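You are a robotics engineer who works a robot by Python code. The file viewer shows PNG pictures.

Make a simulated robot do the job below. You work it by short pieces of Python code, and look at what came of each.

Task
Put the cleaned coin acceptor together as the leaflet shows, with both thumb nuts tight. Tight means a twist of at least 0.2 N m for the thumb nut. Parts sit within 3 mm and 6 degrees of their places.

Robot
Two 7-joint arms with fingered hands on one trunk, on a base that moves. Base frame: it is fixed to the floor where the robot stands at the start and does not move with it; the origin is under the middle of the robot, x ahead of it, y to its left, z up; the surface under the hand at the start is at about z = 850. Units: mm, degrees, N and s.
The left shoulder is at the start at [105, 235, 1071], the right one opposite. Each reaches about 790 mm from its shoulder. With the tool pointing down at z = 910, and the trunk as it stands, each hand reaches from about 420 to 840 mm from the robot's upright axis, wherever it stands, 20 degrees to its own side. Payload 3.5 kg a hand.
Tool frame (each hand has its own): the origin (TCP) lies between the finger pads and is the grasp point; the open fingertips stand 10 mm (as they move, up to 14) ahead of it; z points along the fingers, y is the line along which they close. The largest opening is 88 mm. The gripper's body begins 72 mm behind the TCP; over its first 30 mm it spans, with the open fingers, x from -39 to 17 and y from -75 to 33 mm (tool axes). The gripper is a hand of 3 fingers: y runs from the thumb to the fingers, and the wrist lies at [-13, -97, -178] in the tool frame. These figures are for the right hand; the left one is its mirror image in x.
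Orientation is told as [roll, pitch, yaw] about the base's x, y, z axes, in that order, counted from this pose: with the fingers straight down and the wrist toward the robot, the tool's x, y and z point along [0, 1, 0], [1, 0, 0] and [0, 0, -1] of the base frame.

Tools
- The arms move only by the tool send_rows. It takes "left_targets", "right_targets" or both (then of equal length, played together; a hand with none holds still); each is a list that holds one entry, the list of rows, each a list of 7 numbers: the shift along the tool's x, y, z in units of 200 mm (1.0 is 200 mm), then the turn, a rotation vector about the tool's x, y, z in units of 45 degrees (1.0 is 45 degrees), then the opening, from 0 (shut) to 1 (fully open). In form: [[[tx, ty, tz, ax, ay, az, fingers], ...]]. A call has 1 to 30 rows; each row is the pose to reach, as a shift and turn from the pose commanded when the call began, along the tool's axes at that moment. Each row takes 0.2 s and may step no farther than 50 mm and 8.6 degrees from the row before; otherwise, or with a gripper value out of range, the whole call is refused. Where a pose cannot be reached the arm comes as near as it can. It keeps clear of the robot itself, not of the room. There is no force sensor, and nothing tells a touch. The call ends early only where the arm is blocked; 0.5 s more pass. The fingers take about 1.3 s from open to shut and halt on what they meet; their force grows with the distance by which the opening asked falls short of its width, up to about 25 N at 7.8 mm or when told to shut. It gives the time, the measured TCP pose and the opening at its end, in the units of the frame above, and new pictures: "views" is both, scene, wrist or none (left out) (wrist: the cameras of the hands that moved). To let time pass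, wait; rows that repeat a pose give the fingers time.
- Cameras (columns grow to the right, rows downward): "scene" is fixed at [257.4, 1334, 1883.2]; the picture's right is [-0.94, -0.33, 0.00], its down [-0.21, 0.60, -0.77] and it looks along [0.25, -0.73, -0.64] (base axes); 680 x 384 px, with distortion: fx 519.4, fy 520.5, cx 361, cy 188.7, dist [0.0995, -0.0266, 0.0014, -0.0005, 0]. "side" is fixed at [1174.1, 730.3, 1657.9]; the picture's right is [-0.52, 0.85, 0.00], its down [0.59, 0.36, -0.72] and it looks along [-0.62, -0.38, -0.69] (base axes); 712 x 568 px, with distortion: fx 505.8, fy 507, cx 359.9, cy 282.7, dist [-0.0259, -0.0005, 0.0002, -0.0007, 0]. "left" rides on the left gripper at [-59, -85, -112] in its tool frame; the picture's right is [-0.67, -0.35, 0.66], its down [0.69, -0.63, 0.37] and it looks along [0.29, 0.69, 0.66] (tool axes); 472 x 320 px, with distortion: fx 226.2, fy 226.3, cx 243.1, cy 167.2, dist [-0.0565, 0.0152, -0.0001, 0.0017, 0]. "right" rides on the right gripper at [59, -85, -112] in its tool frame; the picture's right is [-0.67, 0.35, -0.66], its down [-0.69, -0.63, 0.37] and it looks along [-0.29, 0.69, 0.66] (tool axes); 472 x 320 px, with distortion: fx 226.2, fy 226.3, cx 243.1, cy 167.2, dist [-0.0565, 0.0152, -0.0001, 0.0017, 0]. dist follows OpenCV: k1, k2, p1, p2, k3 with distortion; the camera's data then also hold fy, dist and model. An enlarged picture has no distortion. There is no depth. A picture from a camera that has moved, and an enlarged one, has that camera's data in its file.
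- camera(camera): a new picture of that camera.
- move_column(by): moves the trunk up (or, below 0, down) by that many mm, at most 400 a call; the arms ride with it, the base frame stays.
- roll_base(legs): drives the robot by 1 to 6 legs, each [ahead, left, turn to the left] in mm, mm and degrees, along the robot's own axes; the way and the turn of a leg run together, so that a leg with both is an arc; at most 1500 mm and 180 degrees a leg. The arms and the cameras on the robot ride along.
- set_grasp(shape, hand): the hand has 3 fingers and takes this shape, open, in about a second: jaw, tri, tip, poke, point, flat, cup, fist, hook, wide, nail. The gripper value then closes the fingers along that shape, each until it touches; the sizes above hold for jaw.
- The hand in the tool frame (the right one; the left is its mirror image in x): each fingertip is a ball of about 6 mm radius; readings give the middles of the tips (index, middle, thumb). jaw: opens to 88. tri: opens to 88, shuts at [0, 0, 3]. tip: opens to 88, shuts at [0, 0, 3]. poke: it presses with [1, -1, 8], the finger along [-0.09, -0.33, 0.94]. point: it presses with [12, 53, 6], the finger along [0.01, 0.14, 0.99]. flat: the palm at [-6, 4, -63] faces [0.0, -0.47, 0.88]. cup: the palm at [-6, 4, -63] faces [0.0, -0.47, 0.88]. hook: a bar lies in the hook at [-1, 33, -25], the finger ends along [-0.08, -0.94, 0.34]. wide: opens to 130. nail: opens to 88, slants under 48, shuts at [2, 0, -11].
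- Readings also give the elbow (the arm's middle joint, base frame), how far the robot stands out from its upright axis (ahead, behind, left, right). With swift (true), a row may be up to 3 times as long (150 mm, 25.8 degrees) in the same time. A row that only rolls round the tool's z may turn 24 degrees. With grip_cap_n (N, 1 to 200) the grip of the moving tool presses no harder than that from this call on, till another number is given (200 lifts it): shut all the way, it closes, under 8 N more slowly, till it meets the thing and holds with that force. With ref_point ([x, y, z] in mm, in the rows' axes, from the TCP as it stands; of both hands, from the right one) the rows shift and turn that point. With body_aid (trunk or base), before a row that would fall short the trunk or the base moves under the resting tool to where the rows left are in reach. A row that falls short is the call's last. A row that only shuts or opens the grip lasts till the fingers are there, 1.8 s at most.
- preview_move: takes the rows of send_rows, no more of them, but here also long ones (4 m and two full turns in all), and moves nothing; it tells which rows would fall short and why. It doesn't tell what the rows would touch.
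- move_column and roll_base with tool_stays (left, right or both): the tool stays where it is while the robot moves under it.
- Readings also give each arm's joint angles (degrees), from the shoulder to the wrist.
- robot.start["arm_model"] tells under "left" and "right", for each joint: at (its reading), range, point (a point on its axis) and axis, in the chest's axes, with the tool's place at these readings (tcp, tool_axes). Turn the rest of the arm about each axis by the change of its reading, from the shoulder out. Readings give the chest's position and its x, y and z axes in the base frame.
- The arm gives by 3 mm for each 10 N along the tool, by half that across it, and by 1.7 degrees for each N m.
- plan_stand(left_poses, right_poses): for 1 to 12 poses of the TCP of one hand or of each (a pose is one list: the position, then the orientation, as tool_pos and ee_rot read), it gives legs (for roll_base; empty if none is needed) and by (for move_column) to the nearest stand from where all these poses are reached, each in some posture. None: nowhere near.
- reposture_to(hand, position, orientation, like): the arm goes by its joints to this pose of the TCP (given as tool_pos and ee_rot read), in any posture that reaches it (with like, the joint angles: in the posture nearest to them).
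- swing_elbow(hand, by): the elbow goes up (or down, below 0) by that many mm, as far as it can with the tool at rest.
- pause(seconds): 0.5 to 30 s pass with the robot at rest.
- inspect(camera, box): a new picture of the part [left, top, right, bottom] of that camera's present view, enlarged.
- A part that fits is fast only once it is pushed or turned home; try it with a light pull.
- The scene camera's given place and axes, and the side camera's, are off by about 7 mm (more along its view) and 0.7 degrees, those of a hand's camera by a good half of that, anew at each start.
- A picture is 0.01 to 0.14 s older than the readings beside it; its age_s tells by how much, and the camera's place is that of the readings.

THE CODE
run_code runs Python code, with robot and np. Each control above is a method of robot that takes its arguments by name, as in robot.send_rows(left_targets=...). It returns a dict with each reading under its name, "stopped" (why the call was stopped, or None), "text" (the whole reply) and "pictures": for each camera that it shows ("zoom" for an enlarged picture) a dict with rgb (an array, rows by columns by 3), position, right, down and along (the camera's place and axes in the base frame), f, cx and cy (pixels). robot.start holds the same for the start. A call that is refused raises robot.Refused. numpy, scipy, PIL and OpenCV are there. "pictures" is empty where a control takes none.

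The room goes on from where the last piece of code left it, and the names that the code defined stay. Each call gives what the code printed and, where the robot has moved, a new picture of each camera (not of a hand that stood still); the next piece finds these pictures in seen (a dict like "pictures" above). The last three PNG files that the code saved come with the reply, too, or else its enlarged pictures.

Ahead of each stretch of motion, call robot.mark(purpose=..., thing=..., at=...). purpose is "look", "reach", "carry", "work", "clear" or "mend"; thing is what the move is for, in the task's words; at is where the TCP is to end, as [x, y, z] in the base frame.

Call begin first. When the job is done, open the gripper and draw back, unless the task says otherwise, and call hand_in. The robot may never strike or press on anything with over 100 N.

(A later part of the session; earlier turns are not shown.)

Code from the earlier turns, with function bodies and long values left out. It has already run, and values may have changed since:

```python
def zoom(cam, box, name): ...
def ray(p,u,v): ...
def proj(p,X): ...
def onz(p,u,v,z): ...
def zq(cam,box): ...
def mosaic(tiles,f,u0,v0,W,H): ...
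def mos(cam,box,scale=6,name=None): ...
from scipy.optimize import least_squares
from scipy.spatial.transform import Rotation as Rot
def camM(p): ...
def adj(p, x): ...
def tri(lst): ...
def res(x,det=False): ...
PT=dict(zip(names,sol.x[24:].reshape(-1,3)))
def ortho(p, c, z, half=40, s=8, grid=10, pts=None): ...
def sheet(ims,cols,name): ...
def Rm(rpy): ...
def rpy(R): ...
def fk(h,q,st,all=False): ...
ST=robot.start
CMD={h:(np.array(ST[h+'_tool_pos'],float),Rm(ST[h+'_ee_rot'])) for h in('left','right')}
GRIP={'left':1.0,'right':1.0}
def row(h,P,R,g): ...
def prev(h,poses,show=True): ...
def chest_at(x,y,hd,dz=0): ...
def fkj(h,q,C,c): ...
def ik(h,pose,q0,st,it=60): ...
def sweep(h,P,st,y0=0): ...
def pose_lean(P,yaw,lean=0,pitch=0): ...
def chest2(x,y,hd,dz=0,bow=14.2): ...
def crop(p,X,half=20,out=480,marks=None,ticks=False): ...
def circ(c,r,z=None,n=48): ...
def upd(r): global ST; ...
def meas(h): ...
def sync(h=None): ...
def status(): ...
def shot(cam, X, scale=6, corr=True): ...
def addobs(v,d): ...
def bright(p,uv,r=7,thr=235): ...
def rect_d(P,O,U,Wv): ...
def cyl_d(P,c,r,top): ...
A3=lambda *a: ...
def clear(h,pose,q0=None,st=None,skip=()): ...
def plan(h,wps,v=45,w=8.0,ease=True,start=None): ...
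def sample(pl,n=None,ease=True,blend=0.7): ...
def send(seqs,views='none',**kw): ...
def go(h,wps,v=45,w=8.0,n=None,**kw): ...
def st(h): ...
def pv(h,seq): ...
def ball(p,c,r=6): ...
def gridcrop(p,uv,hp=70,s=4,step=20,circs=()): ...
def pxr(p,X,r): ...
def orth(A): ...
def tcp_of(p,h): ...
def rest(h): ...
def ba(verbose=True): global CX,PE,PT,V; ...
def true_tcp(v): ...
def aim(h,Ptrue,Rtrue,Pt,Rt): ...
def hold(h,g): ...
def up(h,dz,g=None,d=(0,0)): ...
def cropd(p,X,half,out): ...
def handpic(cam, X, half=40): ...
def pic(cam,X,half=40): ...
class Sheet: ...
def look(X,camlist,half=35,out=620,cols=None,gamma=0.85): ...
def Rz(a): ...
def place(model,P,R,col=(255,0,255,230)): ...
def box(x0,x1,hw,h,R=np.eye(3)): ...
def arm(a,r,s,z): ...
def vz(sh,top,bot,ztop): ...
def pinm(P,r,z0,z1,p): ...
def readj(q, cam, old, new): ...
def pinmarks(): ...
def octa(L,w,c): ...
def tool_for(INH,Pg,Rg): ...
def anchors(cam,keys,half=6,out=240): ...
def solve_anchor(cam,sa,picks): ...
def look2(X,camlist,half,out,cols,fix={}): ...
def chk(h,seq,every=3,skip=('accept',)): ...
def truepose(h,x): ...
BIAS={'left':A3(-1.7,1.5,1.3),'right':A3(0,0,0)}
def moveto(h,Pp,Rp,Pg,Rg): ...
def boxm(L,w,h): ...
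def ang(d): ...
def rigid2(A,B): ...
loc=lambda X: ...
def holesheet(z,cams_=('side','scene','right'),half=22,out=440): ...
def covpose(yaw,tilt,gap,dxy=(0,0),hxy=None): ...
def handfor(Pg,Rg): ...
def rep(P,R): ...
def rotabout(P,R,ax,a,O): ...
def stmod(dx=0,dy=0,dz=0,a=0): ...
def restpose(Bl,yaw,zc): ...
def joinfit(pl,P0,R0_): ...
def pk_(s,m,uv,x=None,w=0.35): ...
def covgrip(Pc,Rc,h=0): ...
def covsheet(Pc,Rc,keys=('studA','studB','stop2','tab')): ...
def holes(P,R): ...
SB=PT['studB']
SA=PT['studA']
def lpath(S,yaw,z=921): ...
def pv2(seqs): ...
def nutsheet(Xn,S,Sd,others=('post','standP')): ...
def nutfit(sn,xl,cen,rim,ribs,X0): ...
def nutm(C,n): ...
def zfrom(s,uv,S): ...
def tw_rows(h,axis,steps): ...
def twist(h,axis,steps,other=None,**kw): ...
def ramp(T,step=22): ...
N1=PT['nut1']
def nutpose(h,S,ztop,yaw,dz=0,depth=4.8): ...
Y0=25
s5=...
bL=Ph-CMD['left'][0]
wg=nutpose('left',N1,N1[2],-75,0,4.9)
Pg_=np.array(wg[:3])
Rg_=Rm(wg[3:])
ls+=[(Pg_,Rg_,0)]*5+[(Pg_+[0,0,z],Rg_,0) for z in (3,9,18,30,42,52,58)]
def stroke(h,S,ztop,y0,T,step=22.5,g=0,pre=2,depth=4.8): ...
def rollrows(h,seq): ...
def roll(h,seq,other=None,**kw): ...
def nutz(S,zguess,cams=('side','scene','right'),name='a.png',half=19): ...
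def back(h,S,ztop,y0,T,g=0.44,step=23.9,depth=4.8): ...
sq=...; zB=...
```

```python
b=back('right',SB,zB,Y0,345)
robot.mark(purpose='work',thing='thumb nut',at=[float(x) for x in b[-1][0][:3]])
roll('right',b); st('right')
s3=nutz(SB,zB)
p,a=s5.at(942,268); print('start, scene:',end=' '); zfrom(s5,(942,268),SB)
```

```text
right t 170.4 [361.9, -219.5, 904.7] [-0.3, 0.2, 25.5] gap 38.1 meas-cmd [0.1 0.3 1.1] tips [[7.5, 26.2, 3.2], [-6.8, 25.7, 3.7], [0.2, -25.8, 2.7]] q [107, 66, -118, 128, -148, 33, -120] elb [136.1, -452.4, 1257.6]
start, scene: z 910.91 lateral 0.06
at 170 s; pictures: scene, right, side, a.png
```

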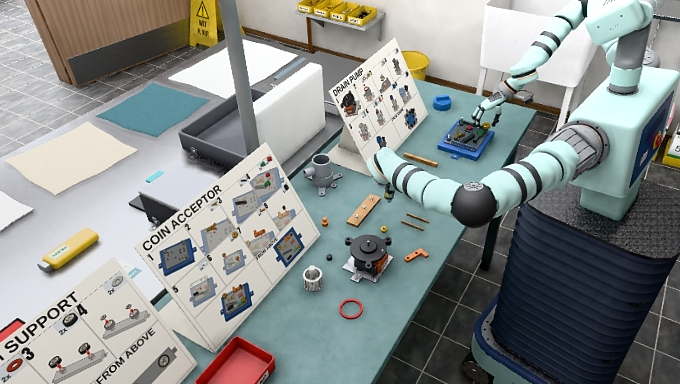

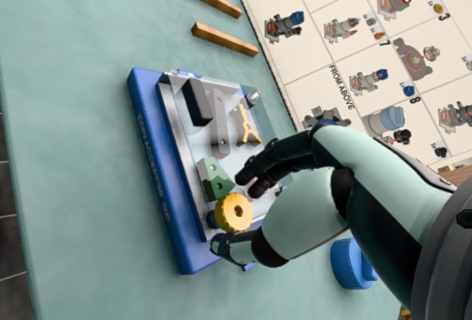

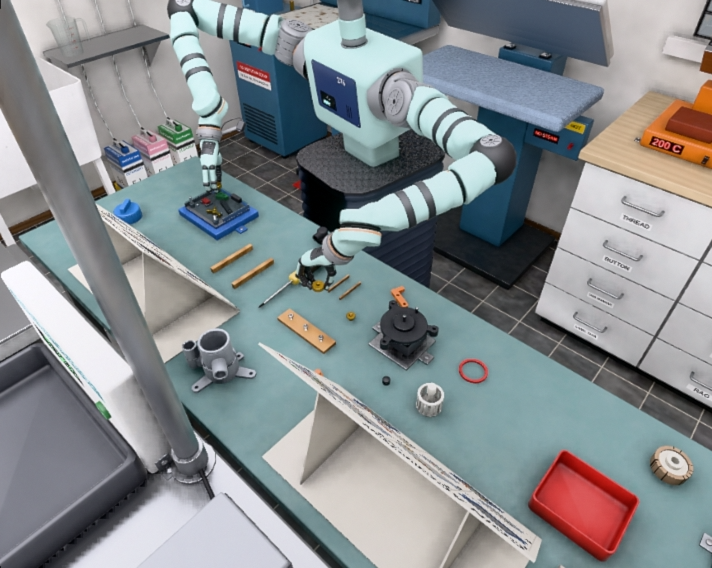

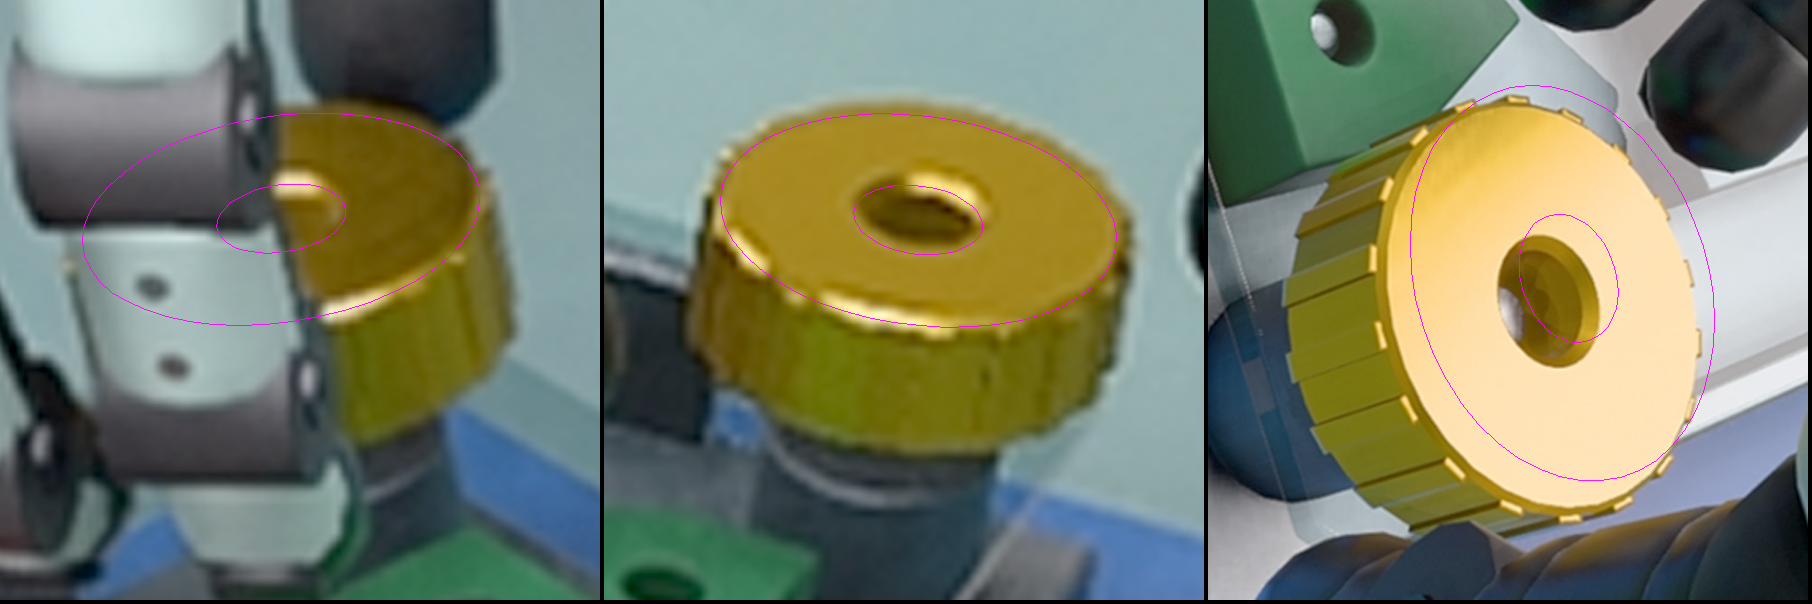

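```python
zB=906.85
def tipang(h):
    t=np.array(ST[h+'_fingertips']); return np.degrees(np.arctan2((t[0,0]+t[1,0])/2-t[2,0],(t[0,1]+t[1,1])/2-t[2,1])).round(1)
sq=stroke('right',SB,zB,Y0,250,step=23,pre=1,depth=4.6)
robot.mark(purpose='work',thing='thumb nut',at=[float(x) for x in sq[-1][0][:3]])
roll('right',sq,grip_cap_n=15); st('right'); done=250; print('lag',tipang('right'))
def more(h,S,z0,y0,done,T,depth=4.6,**kw):
    sq=[(nutpose(h,S,z0-(done+a)/360,y0-done-a,0,depth),a,0) for a in np.linspace(0,T,int(np.ceil(T/16))+1)[1:]]
    roll(h,sq,**kw); st(h); print('done',done+T,'lag',tipang(h)); return done+T
while done<345 and abs(tipang('right'))<7:
    done=more('right',SB,zB,Y0,done,min(48,348-done))
s3=nutz(SB,905.9)
```

```text
right t 174.5 [355.9, -215.1, 904.5] [0.4, -0.1, 135.3] gap 3.6 meas-cmd [-4.7  4.5  1.1] tips [[7.5, 5.1, 3.3], [-8.4, 11.9, 4.2], [-4.4, 12.3, -6.7]] q [66, 42, -53, 89, -118, 128, 39] elb [184.4, -414.3, 1061.0]
lag 133.9
at 175 s; pictures: scene, right, side, a.png
```

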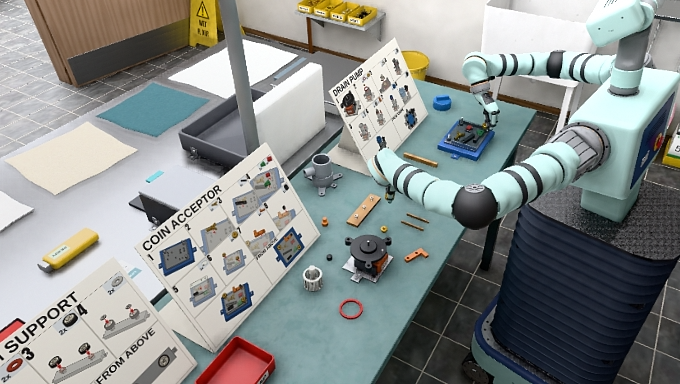

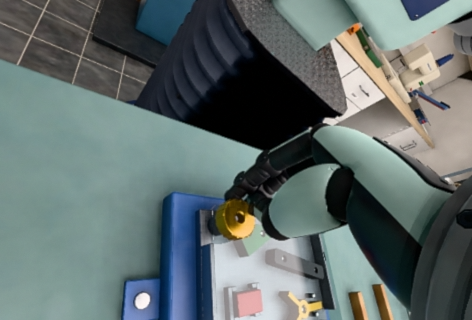

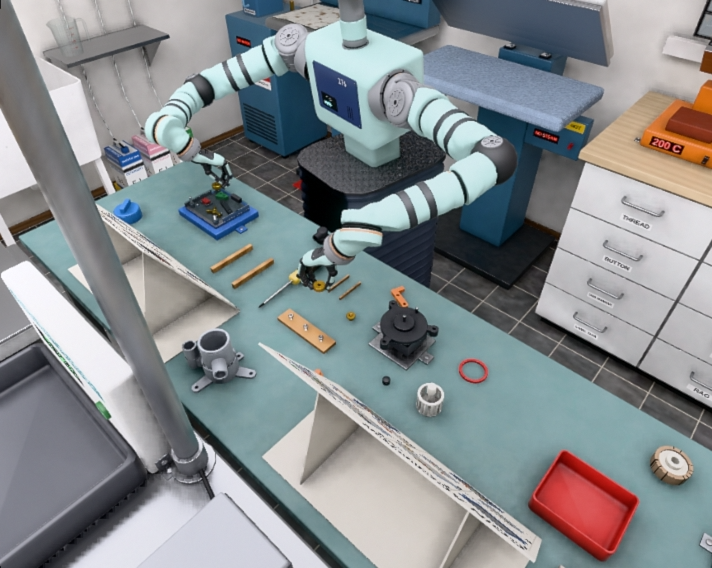

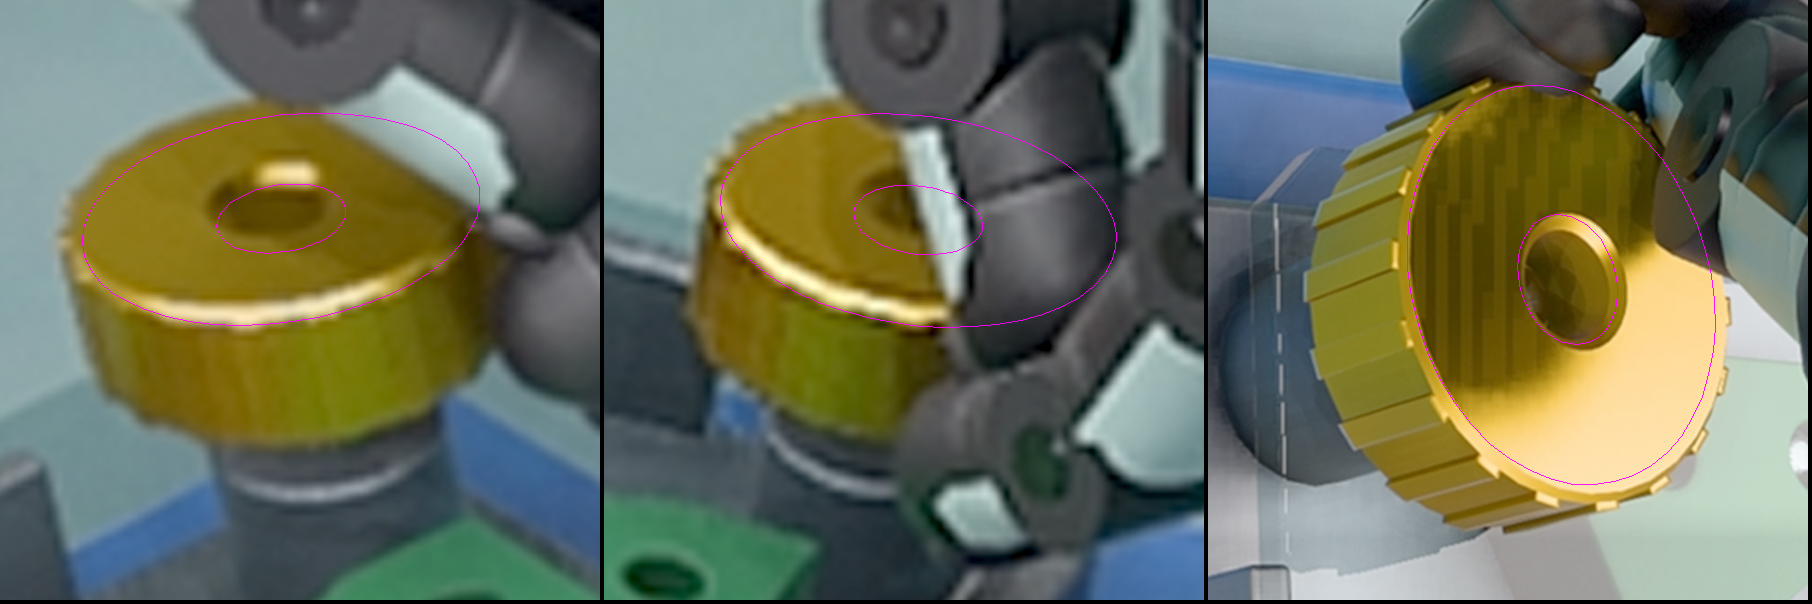

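```python
yc=Y0-250; zB=906.7
sq=[(nutpose('right',SB,zB,yc,dz,5.3),0,g) for dz,g in [(4,0.25),(8,0.45),(8,0.45),(4,0.45),(0,0.42)]]
robot.mark(purpose='mend',thing='thumb nut',at=[float(x) for x in sq[-1][0][:3]])
roll('right',sq); st('right')
PT['nutB']=A3(SB[0],SB[1],zB)
keys=['nutB','wp1','wp2','rail1']
s3=nutz(SB,zB,half=28)
sa=Sheet(anchors('right',keys,8,400),4,0.7); sa.save('b.png',[PT[k] for k in keys])
```

```text
right t 176.0 [360.5, -217.8, 903.6] [0.2, 0.1, 135.2] gap 39.2 meas-cmd [-0.1  1.8  0.4] tips [[6.6, 23.9, 3.2], [-7.1, 23.8, 2.8], [0.1, -25.8, 2.3]] q [66, 43, -53, 89, -118, 127, 39] elb [179.7, -414.1, 1065.2]
at 176 s; pictures: scene, right, side, a.png, b.png
```

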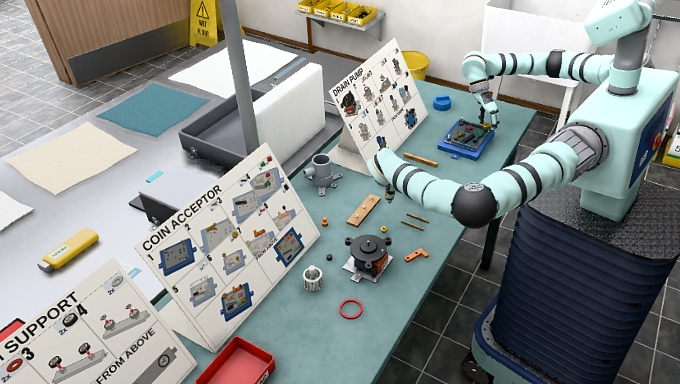

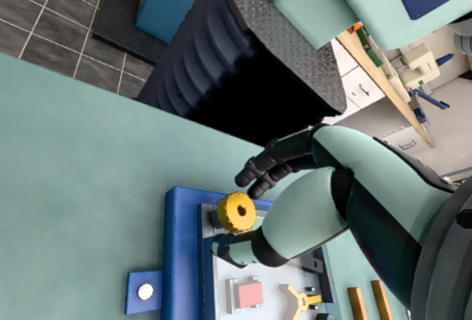

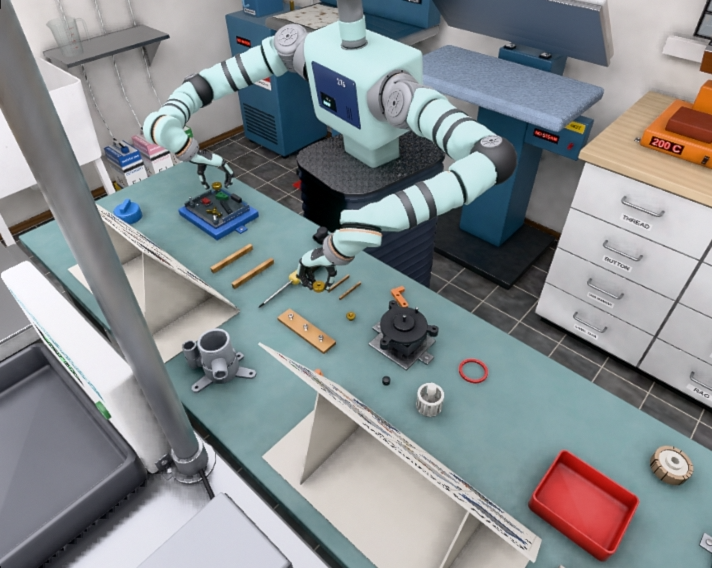

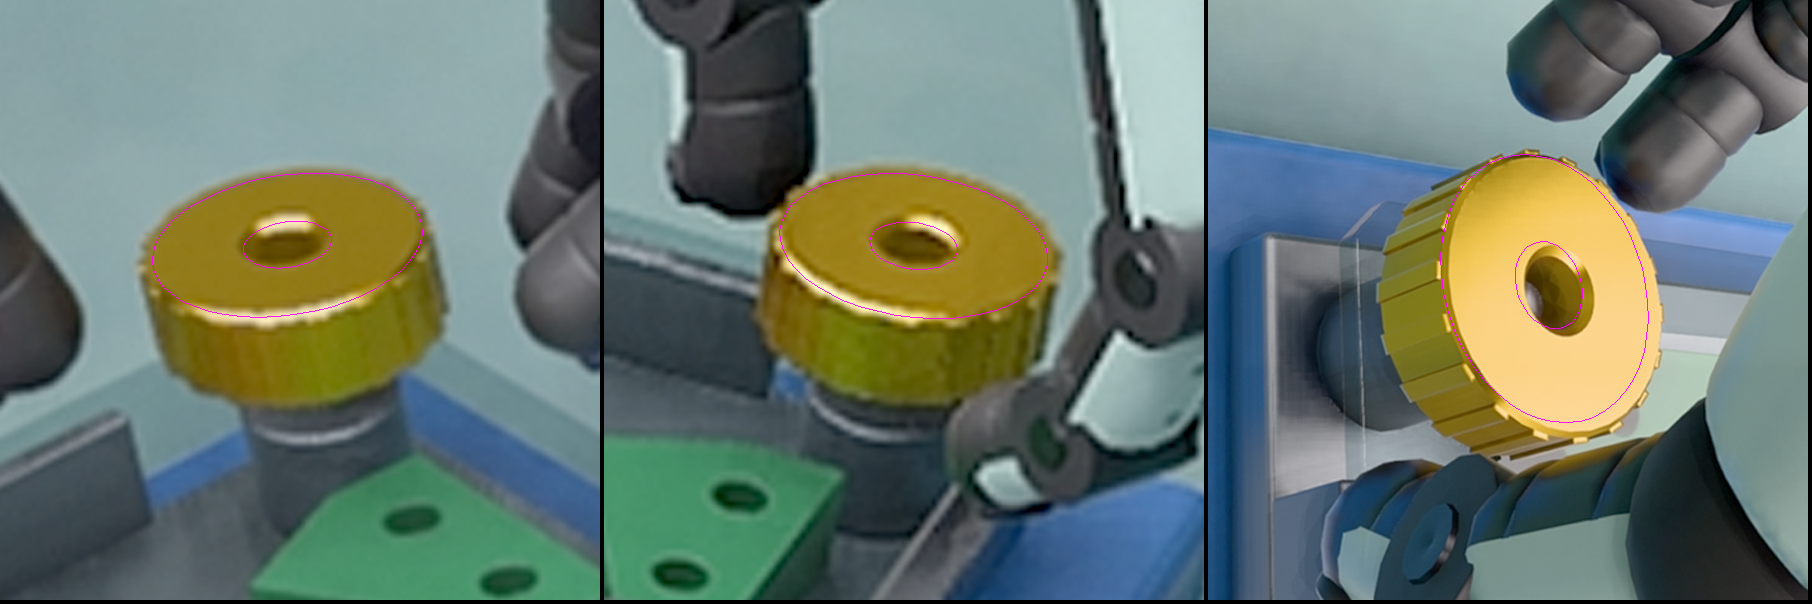

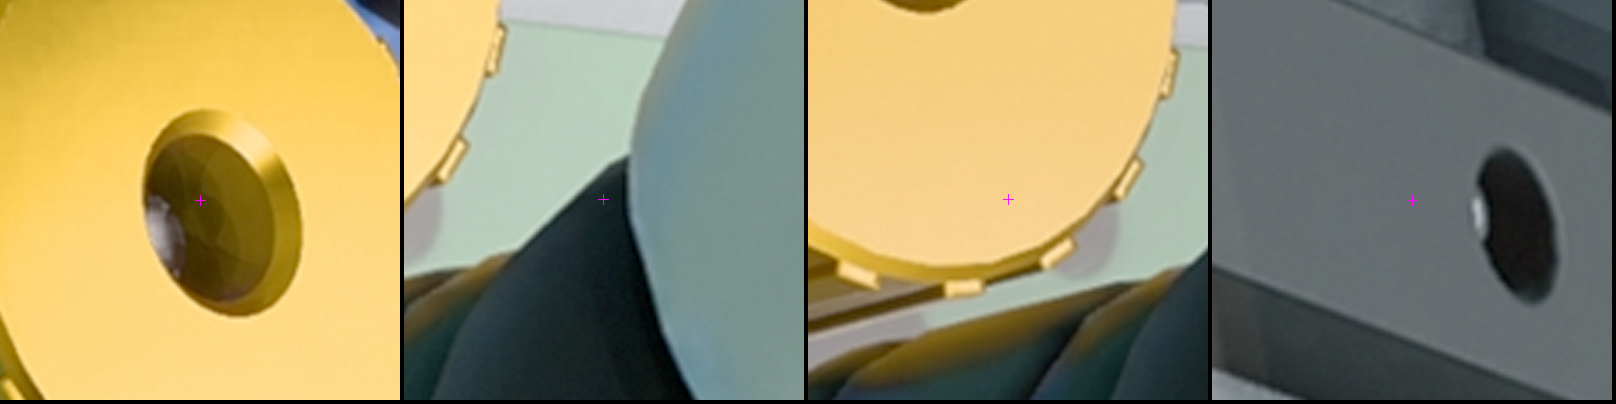

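```python
def handnut(h):
    """fixed enlarged view of the TCP region in the hand camera, rectified on the plane of the nut's top in the tool frame"""
    Pm,Rm_=meas(h); X=Pm+Rm_@A3(0,0,0); return cropd(pic(h,X,24),X,24,760)
BIAS['right']=np.array([-0.1,1.9,0.7])
robot.mark(purpose='work',thing='thumb nut',at=[float(x) for x in CMD['right'][0]])
c0=handnut('right')
roll('right',[(nutpose('right',SB,zB,yc,0,5.3),0,0)],grip_cap_n=10); st('right'); c1=handnut('right')
roll('right',[(nutpose('right',SB,zB,yc-a,0,5.3),a,0) for a in (7,15)]); yc-=15; st('right'); print(tipang('right')); c2=handnut('right')
s4=Sheet([c1,c2],2,0.7); s4.save('a.png')
```

```text
right t 177.3 [360.4, -217.7, 903.9] [0.2, 0.1, 135.3] gap 18.5 meas-cmd [-0.   2.   0.5] tips [[6.3, 14.8, 3.7], [-6.6, 14.9, 3.9], [0.0, -18.4, 2.6]] q [66, 43, -53, 89, -118, 127, 39] elb [179.7, -414.1, 1065.2]
right t 178.2 [358.0, -219.5, 904.4] [-0.1, -0.2, 120.2] gap 19.1 meas-cmd [-2.6  0.1  1. ] tips [[7.3, 13.1, 3.0], [-6.6, 14.9, 3.9], [-2.5, -16.9, 2.4]] q [59, 42, -43, 93, -120, 123, 55] elb [159.0, -419.5, 1035.4]
5.3
at 178 s; pictures: scene, right, side, a.png
```

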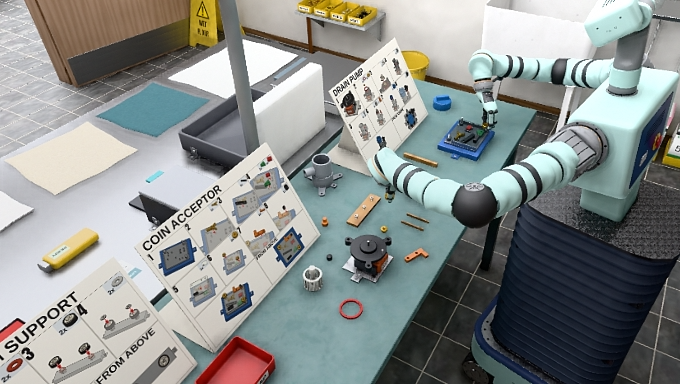

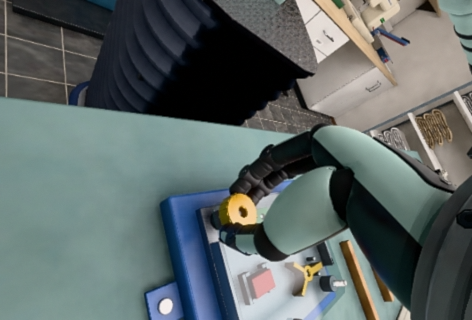

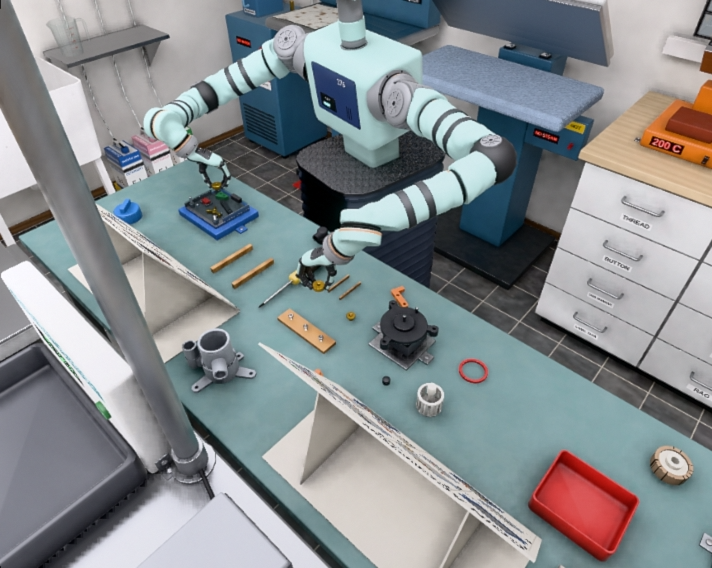

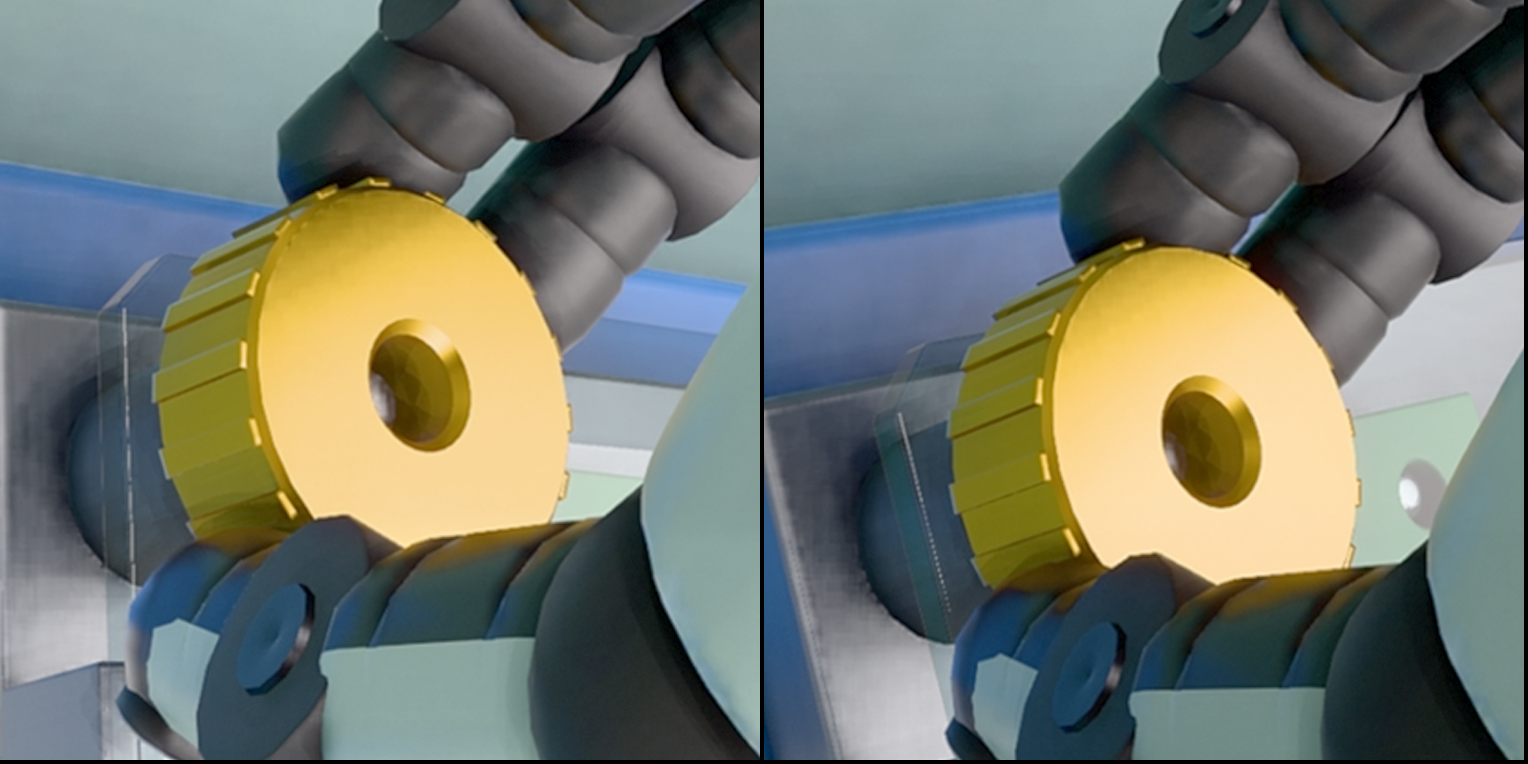

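```python
import cv2
def raw(h):
    a=[robot.camera(camera=h)['pictures'][h] for _ in range(3)]
    p=dict(a[0]); p['gray']=np.mean([cv2.cvtColor(x['rgb'],cv2.COLOR_RGB2GRAY).astype(np.float32) for x in a],0); return p
KH=np.array([[226.2,0,243.1],[0,226.3,167.2],[0,0,1]]); DH=np.array([-0.0565,0.0152,-0.0001,0.0017,0])
def give(h,p0,p1):
    """motion of the tool from picture p0 to p1: world shift of the TCP (mm), world rotation (deg)"""
    g0,g1=[np.clip(p['gray'],0,255).astype(np.uint8) for p in (p0,p1)]
    m=np.full(g0.shape,255,np.uint8); poly=np.array([[205,190],[235,160],[305,115],[345,118],[472,160],[472,320],[380,320],[335,240],[270,275],[210,270]])
    if h=='left': poly[:,0]=486-poly[:,0]
    cv2.fillPoly(m,[poly],0)
    k=cv2.goodFeaturesToTrack(g0,500,0.005,6,mask=m); k1,s,_=cv2.calcOpticalFlowPyrLK(g0,g1,k,None,winSize=(11,11),maxLevel=3); kb,s2,_=cv2.calcOpticalFlowPyrLK(g1,g0,k1,None,winSize=(11,11),maxLevel=3)
    ok=(s[:,0]>0)&(s2[:,0]>0)&(np.linalg.norm((kb-k)[:,0],axis=1)<0.15)
    a=cv2.undistortPoints(k[ok],KH,DH)[:,0]; b=cv2.undistortPoints(k1[ok],KH,DH)[:,0]
    A=np.c_[p0['right'],p0['down'],p0['along']]; o=np.array(p0['position']); d=np.c_[a,np.ones(len(a))]@A.T; X=[]; W=[]
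    for v in d:
        t=(882-o[2])/v[2] if v[2]<0 else -1; x=o+t*v
        if t>0 and np.abs((Rz(10)@(x-[413,-175,0]))[:2]).max()<85: X.append(x); W.append(1.); continue
        t=(851-o[2])/v[2] if v[2]<0 else -1; x=o+t*v
        if t>0 and 290<x[0]<900 and -560<x[1]<1100: X.append(x); W.append(1.); continue
        t=min(-o[2]/v[2] if v[2]<0 else 1e9,2200/np.linalg.norm(v)); x=o+t*v
        pb=o[:2]+v[:2]*max(0,((np.array([4,47])-o[:2])@v[:2])/(v[:2]@v[:2]))
        if np.linalg.norm(pb-[4,47])<300: X.append(o+v/np.linalg.norm(v)*450); W.append(0.3)
        else: X.append(x); W.append(1.)
    X=np.array(X); W=np.array(W); T=tcp_of(p0,h)[0]
    def f(x):
        dR=Rot.from_rotvec(x[3:]).as_matrix(); c=(X-(T+x[:3]+dR@(o-T)))@(dR@A); return ((c[:,:2]/c[:,2:]-b)*226*W[:,None]).ravel()
    r=least_squares(f,np.zeros(6),loss='cauchy',f_scale=0.15,x_scale=[1,1,1,.003,.003,.003]); e=np.linalg.norm(r.fun.reshape(-1,2),axis=1)
    print('n',len(X),'med err px %.2f'%np.median(e),'shift',r.x[:3].round(2),'rot',np.degrees(r.x[3:]).round(3)); return r.x
def ribs(c,hole,pts,ztop):
    """world angles of rib tips, from a hand-camera crop, the hole's centre and rib picks"""
    C=onz(c,*hole,ztop); out=[]
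    for uv in pts:
        X=onz(c,*uv,ztop-0.5); out.append(np.degrees(np.arctan2(X[1]-C[1],X[0]-C[0])))
    z=np.exp(1j*np.radians(np.array(out)*18)).mean(); return np.round(out,1),round(np.degrees(np.angle(z))/18,1)
print(ribs(c1,(419,385),[(244,353),(255,432),(287,503),(254,282),(570,417),(565,487)],zB))
print(ribs(c2,(447,441),[(276,392),(282,467),(308,542),(290,324),(596,493),(588,422)],zB))
pA=raw('right')
roll('right',[(nutpose('right',SB,zB,yc,0,5.3),0,0)]+[(nutpose('right',SB,zB,yc-a,0,5.3),a,0) for a in (5,10,15)],grip_cap_n=22); yc-=15; st('right'); print(tipang('right'))
pB=raw('right'); c3=handnut('right'); Sheet([c3],1,0.7).save('a.png')
```

```text
(array([-104.5,  -84.1,  -64.4, -124.5,   75.8,   55.3]), np.float64(-4.4))
(array([-124.5, -104.7,  -84.6, -144.5,   54.7,   74.9]), np.float64(-4.8))
right t 179.5 [358.2, -219.9, 904.1] [0.0, -0.3, 105.4] gap 14.7 meas-cmd [-2.5 -0.4  0.7] tips [[8.8, 12.4, 2.9], [-6.7, 15.0, 3.1], [-4.5, -14.5, 3.0]] q [53, 42, -35, 98, -122, 118, 71] elb [138.9, -420.0, 1012.0]
11.1
at 180 s; pictures: scene, right, side, a.png
```

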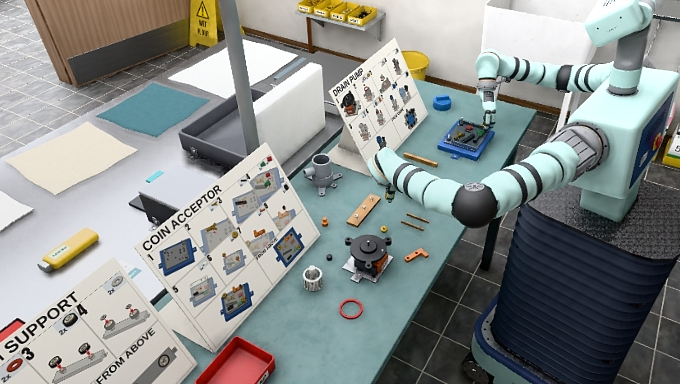

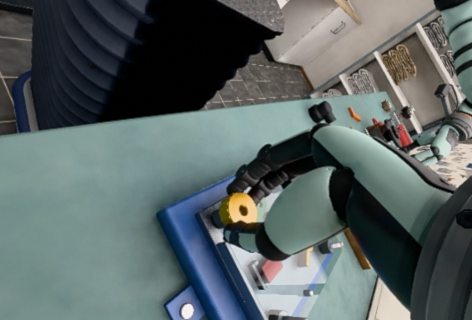

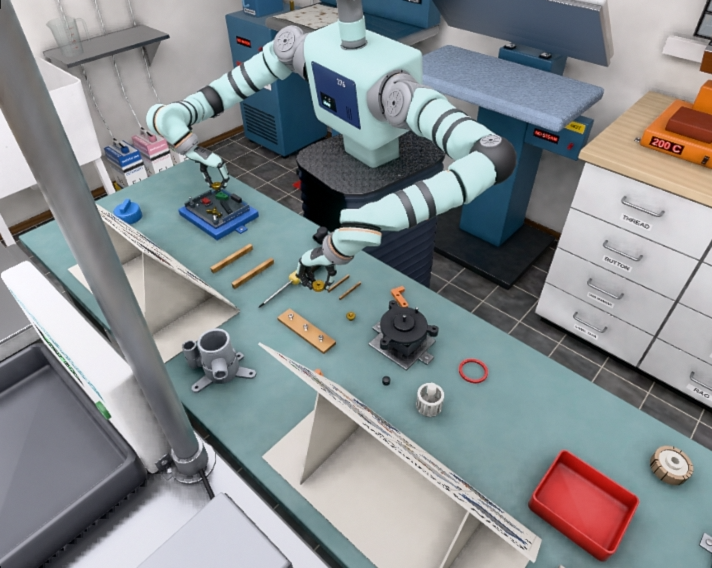

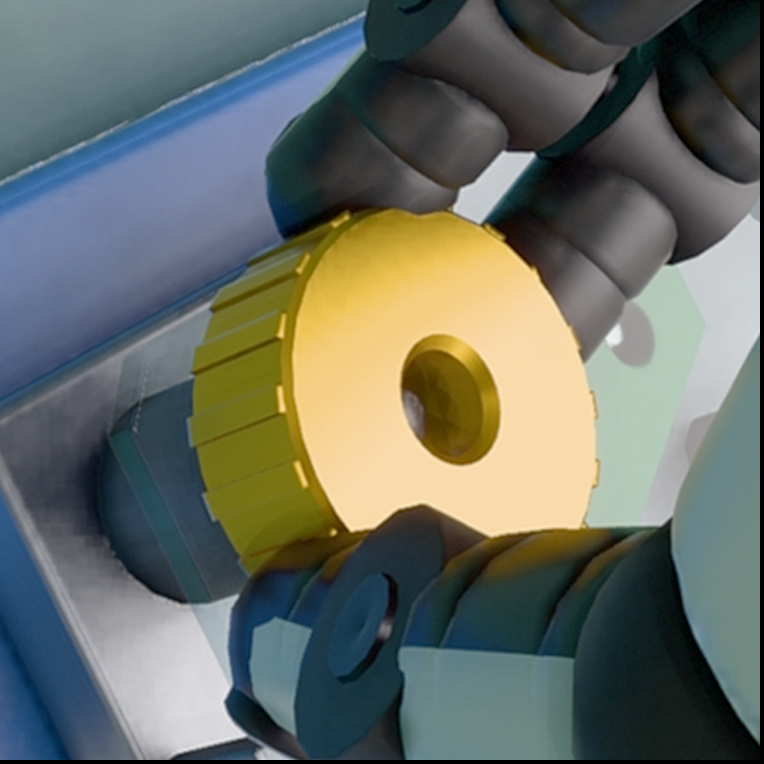

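```python
print(ribs(c3,(450,399),[(281,399),(282,326),(301,474),(302,263),(597,473),(594,405)],zB))
robot.mark(purpose='clear',thing='thumb nut',at=[float(x) for x in CMD['right'][0]])
roll('right',[(nutpose('right',SB,zB,yc,0,5.3),0,0.42)]); st('right')
pC=raw('right'); x=give('right',pC,pB); print('tool x comp',(CMD['right'][1].T@x[:3]).round(2))
c4=handnut('right'); Sheet([c4],1,0.7).save('a.png')
```

```text
(array([-125.8, -145.7, -106. , -165.8,   33.7,   53.5]), np.float64(-6.0))
right t 180.9 [359.3, -217.9, 904.5] [-0.1, -0.3, 105.3] gap 37.5 meas-cmd [-1.4  1.6  1.1] tips [[7.9, 24.3, 2.5], [-7.0, 23.9, 2.3], [0.0, -24.7, 2.1]] q [52, 42, -35, 98, -122, 118, 71] elb [140.2, -423.7, 1012.1]
n 218 med err px 0.25 shift [-0.79 -1.12 -0.1 ] rot [0.05  0.139 0.303]
tool x comp [ 1.05 -0.87  0.1 ]
at 181 s; pictures: scene, right, side, a.png
```

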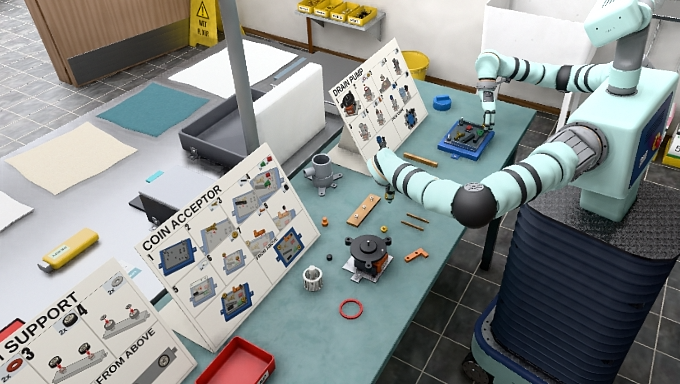

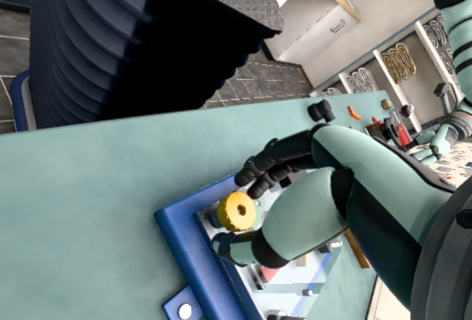

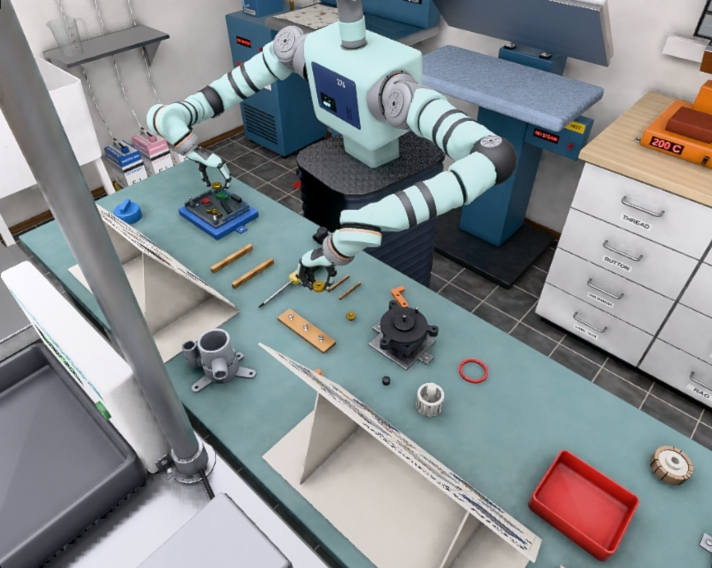

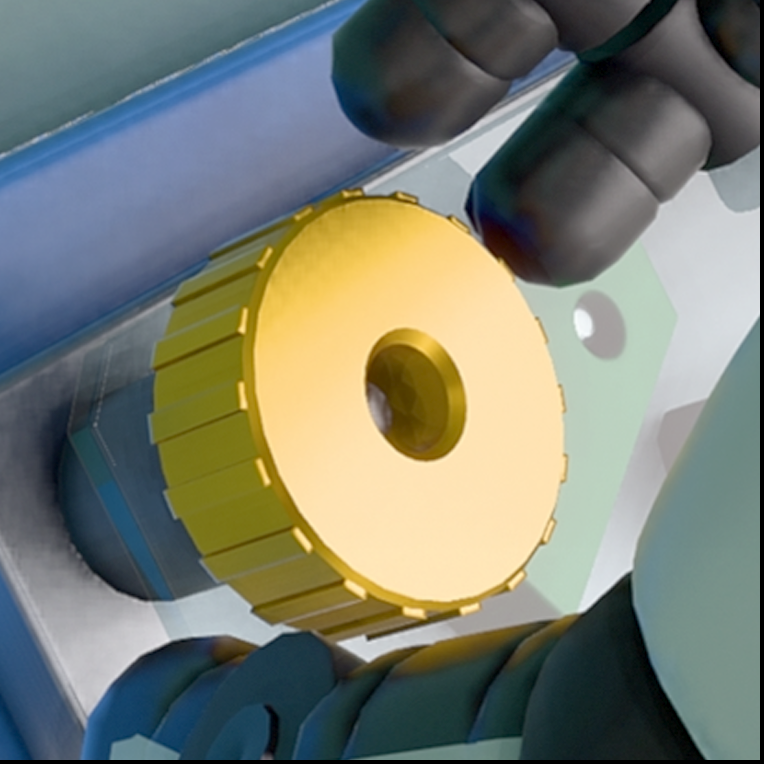

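```python
print(ribs(c4,(416,394),[(242,395),(243,321),(262,471),(303,540),(356,590),(414,612),(470,609),(517,580),(549,531),(565,467)],zB))
def nip(h,S,ztop,y0,T,x0,x1,n,depth=5.3):
    sg=1
    def ps(a,x):
        p=nutpose(h,S,ztop,y0-a,0,depth); return list(np.array(p[:3])+Rm(p[3:])[:,0]*x)+p[3:]
    return [(ps(0,x0),0,0.4),(ps(0,x0),0,0),(ps(0,x0),0,0)]+[(ps(T*t,x0+(x1-x0)*t),T*t,0) for t in np.linspace(0,1,n+1)[1:]]
BIAS['right']=np.array([-0.6,1.5,0.9])
sq=nip('right',SB,zB,yc,40,2.0,-2.0,5)
robot.mark(purpose='work',thing='thumb nut',at=[float(x) for x in sq[-1][0][:3]])
roll('right',sq,grip_cap_n=26); yc-=40; st('right'); print(tipang('right'))
pB=raw('right'); c3=handnut('right'); Sheet([c3],1,0.7).save('a.png')
```

```text
(array([-125.8, -145.4, -106.2,  -85.9,  -65.9,  -46.3,  -26.4,   -6.4,
         13.5,   34. ]), np.float64(-6.1))
right t 184.0 [357.9, -217.1, 904.0] [0.1, -0.1, 65.6] gap 14.3 meas-cmd [-5.7  2.9  0.8] tips [[6.7, 11.0, 3.1], [-4.3, 13.6, 3.1], [-4.9, -15.6, 1.7]] q [38, 38, -20, 113, -139, 108, 112] elb [90.4, -408.6, 957.5]
12.3
at 184 s; pictures: scene, right, side, a.png
```

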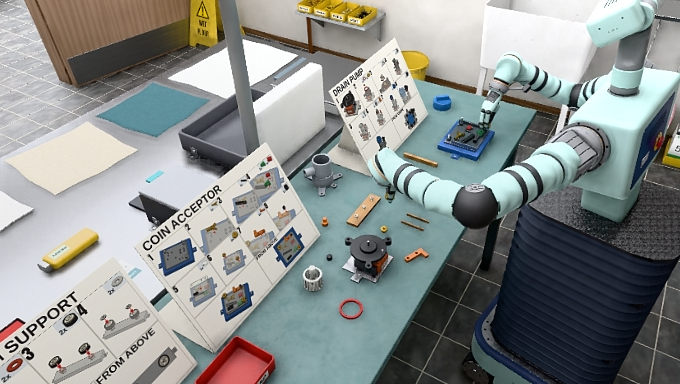

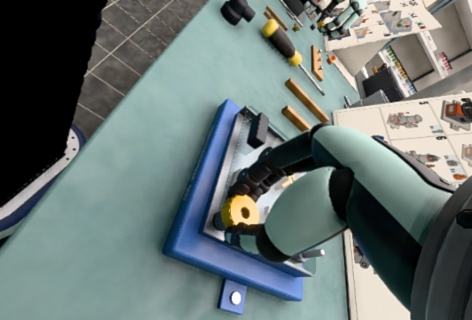

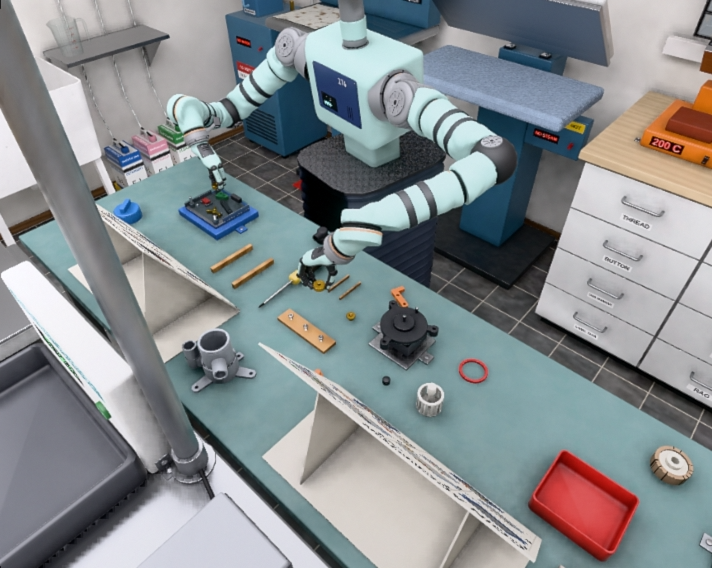

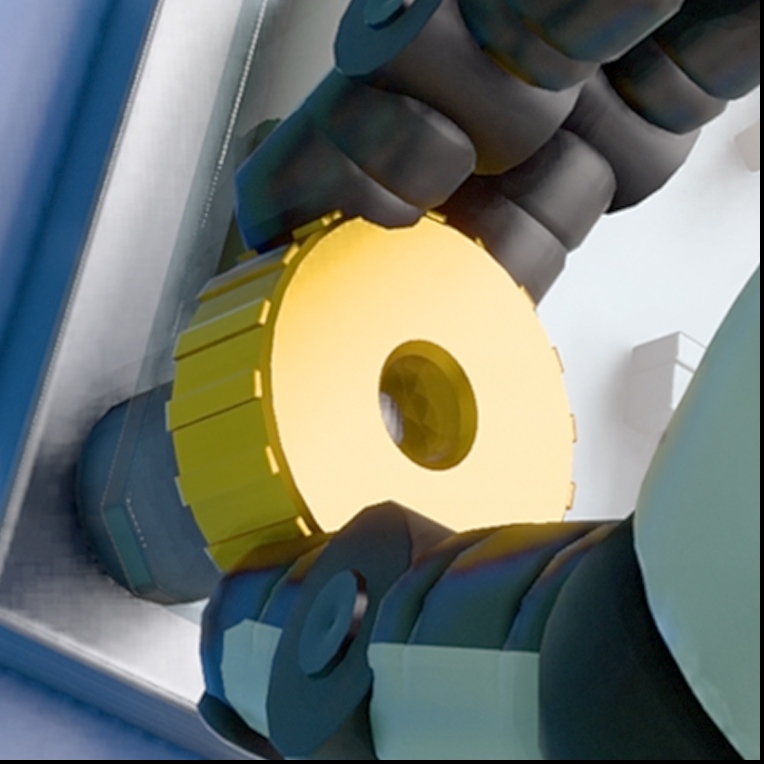

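```python
print(ribs(c3,(428,405),[(258,384),(264,312),(272,459),(304,526),(290,254),(573,427),(570,495)],zB))
robot.mark(purpose='clear',thing='thumb nut',at=[float(x) for x in CMD['right'][0]])
send({'right':[hold('right',0.45)]}); st('right')
pC=raw('right'); x=give('right',pC,pB); print('tool comp',(CMD['right'][1].T@x[:3]).round(2))
c4=handnut('right'); Sheet([c4],1,0.7).save('a.png')
```

```text
(array([-171.6,  168.4, -151.9, -132.8,  148.3,    8.6,  -11.7]), np.float64(8.2))
right t 185.4 [362.7, -220.3, 903.4] [-0.2, 0.0, 65.4] gap 39.8 meas-cmd [-0.9 -0.3  0.2] tips [[7.2, 26.1, 3.3], [-6.4, 25.8, 2.5], [-1.1, -27.4, 2.1]] q [38, 38, -20, 113, -139, 108, 112] elb [88.5, -406.1, 958.8]
n 241 med err px 0.54 shift [-4.02  3.02 -0.39] rot [0.04  0.016 0.592]
tool comp [4.92 1.04 0.39]
at 185 s; pictures: scene, right, side, a.png
```

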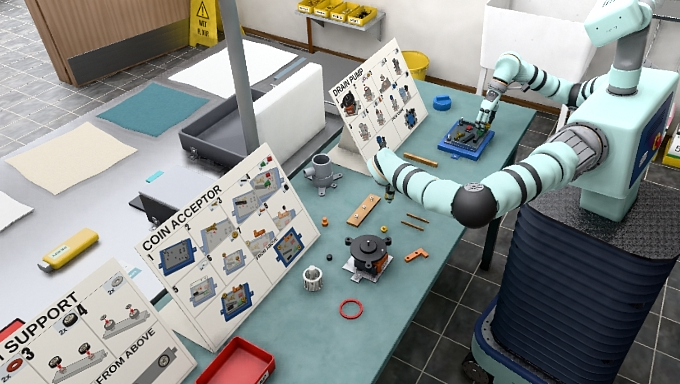

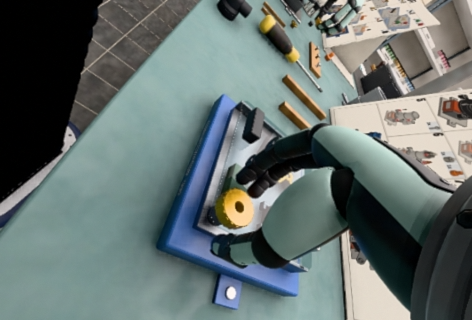

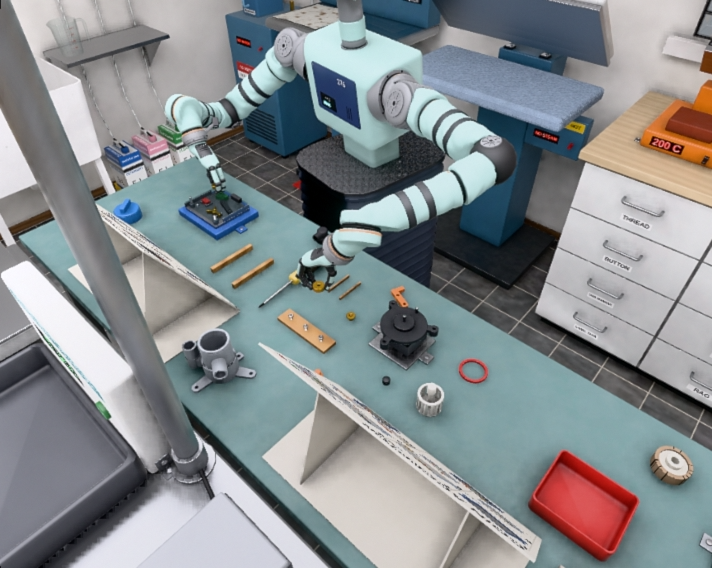

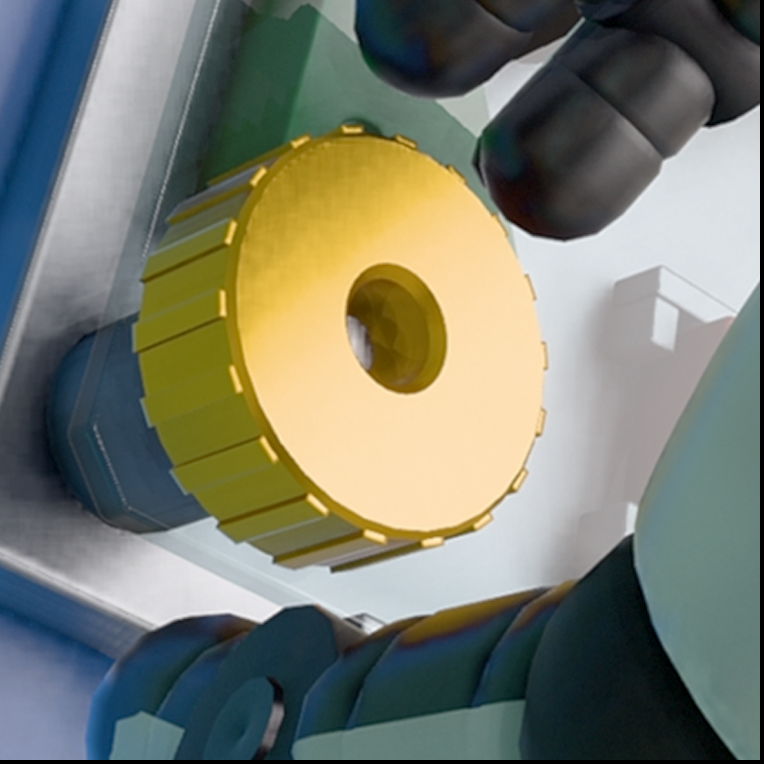

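```python
print(ribs(c4,(396,328),[(222,303),(236,379),(269,449),(317,505),(375,537),(432,542),(482,521),(519,481),(541,421),(545,355)],zB))
P0_=CMD['right'][0]; PK2=A3(385,-345,962); Tb=Y0-yc; print(Tb)
n=17; ts=np.cumsum(np.r_[0.5,np.ones(n-2),0.4]); ts/=ts[-1]
def bez(pts,t):
    p=np.array(pts,float)
    while len(p)>1: p=p[:-1]*(1-t)+p[1:]*t
    return p[0]
sq=[(list(P0_+[0,0,14]),0,0.45)]+[(list(bez([P0_+[0,0,14],P0_+[0,0,65],PK2+[0,0,5],PK2],t)),-Tb*t,0.45) for t in ts]
BIAS['left']=np.array([-1.5,1.3,1.6])
wh=nutpose('left',SA,920,20,0,4.9)
ls=sample(plan('left',[([550,200,940,0,0,-62],0),([515,0,945,0,0,-15],0),([wh[0]+4,wh[1]+15,930,0,0,17],0),(wh,0)],v=36,w=7),len(sq))
a={'right_targets':[rollrows('right',sq)],'left_targets':[[row('left',*x) for x in ls]]}
t=robot.preview_move(**a)['text'].split('\n')[0]; print(t)
if 'every row' in t:
    robot.mark(purpose='carry',thing='thumb nut',at=[float(x) for x in wh[:3]])
    try:
        roll('right',sq,('left',ls),grip_cap_n=7.9); status()
        Xn=A3(SA[0],SA[1],920); sn=nutsheet(Xn,SA,'standA'); sn.save('a.png',[SA,PT['standA'],PT['post'],PT['standP'],circ(PT['standA'],7.5)])
    except robot.Refused as e: print('refused',e)
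```

```text
(array([-172. , -152. , -132.2, -112.3,  -92.1,  -72.3,  -52.2,  -32.7,
        -12. ,    7.8]), np.float64(7.8))
320
right hand would fall short: row 18 (row 18: joint 7 at its end (1 is at the shoulder); short by 1.0 mm and 5.0 degrees; another posture of the arm reaches the last pose; with body_aid the robot looks for a place from which the rows are in reach)
at 185 s; pictures: scene, side
```

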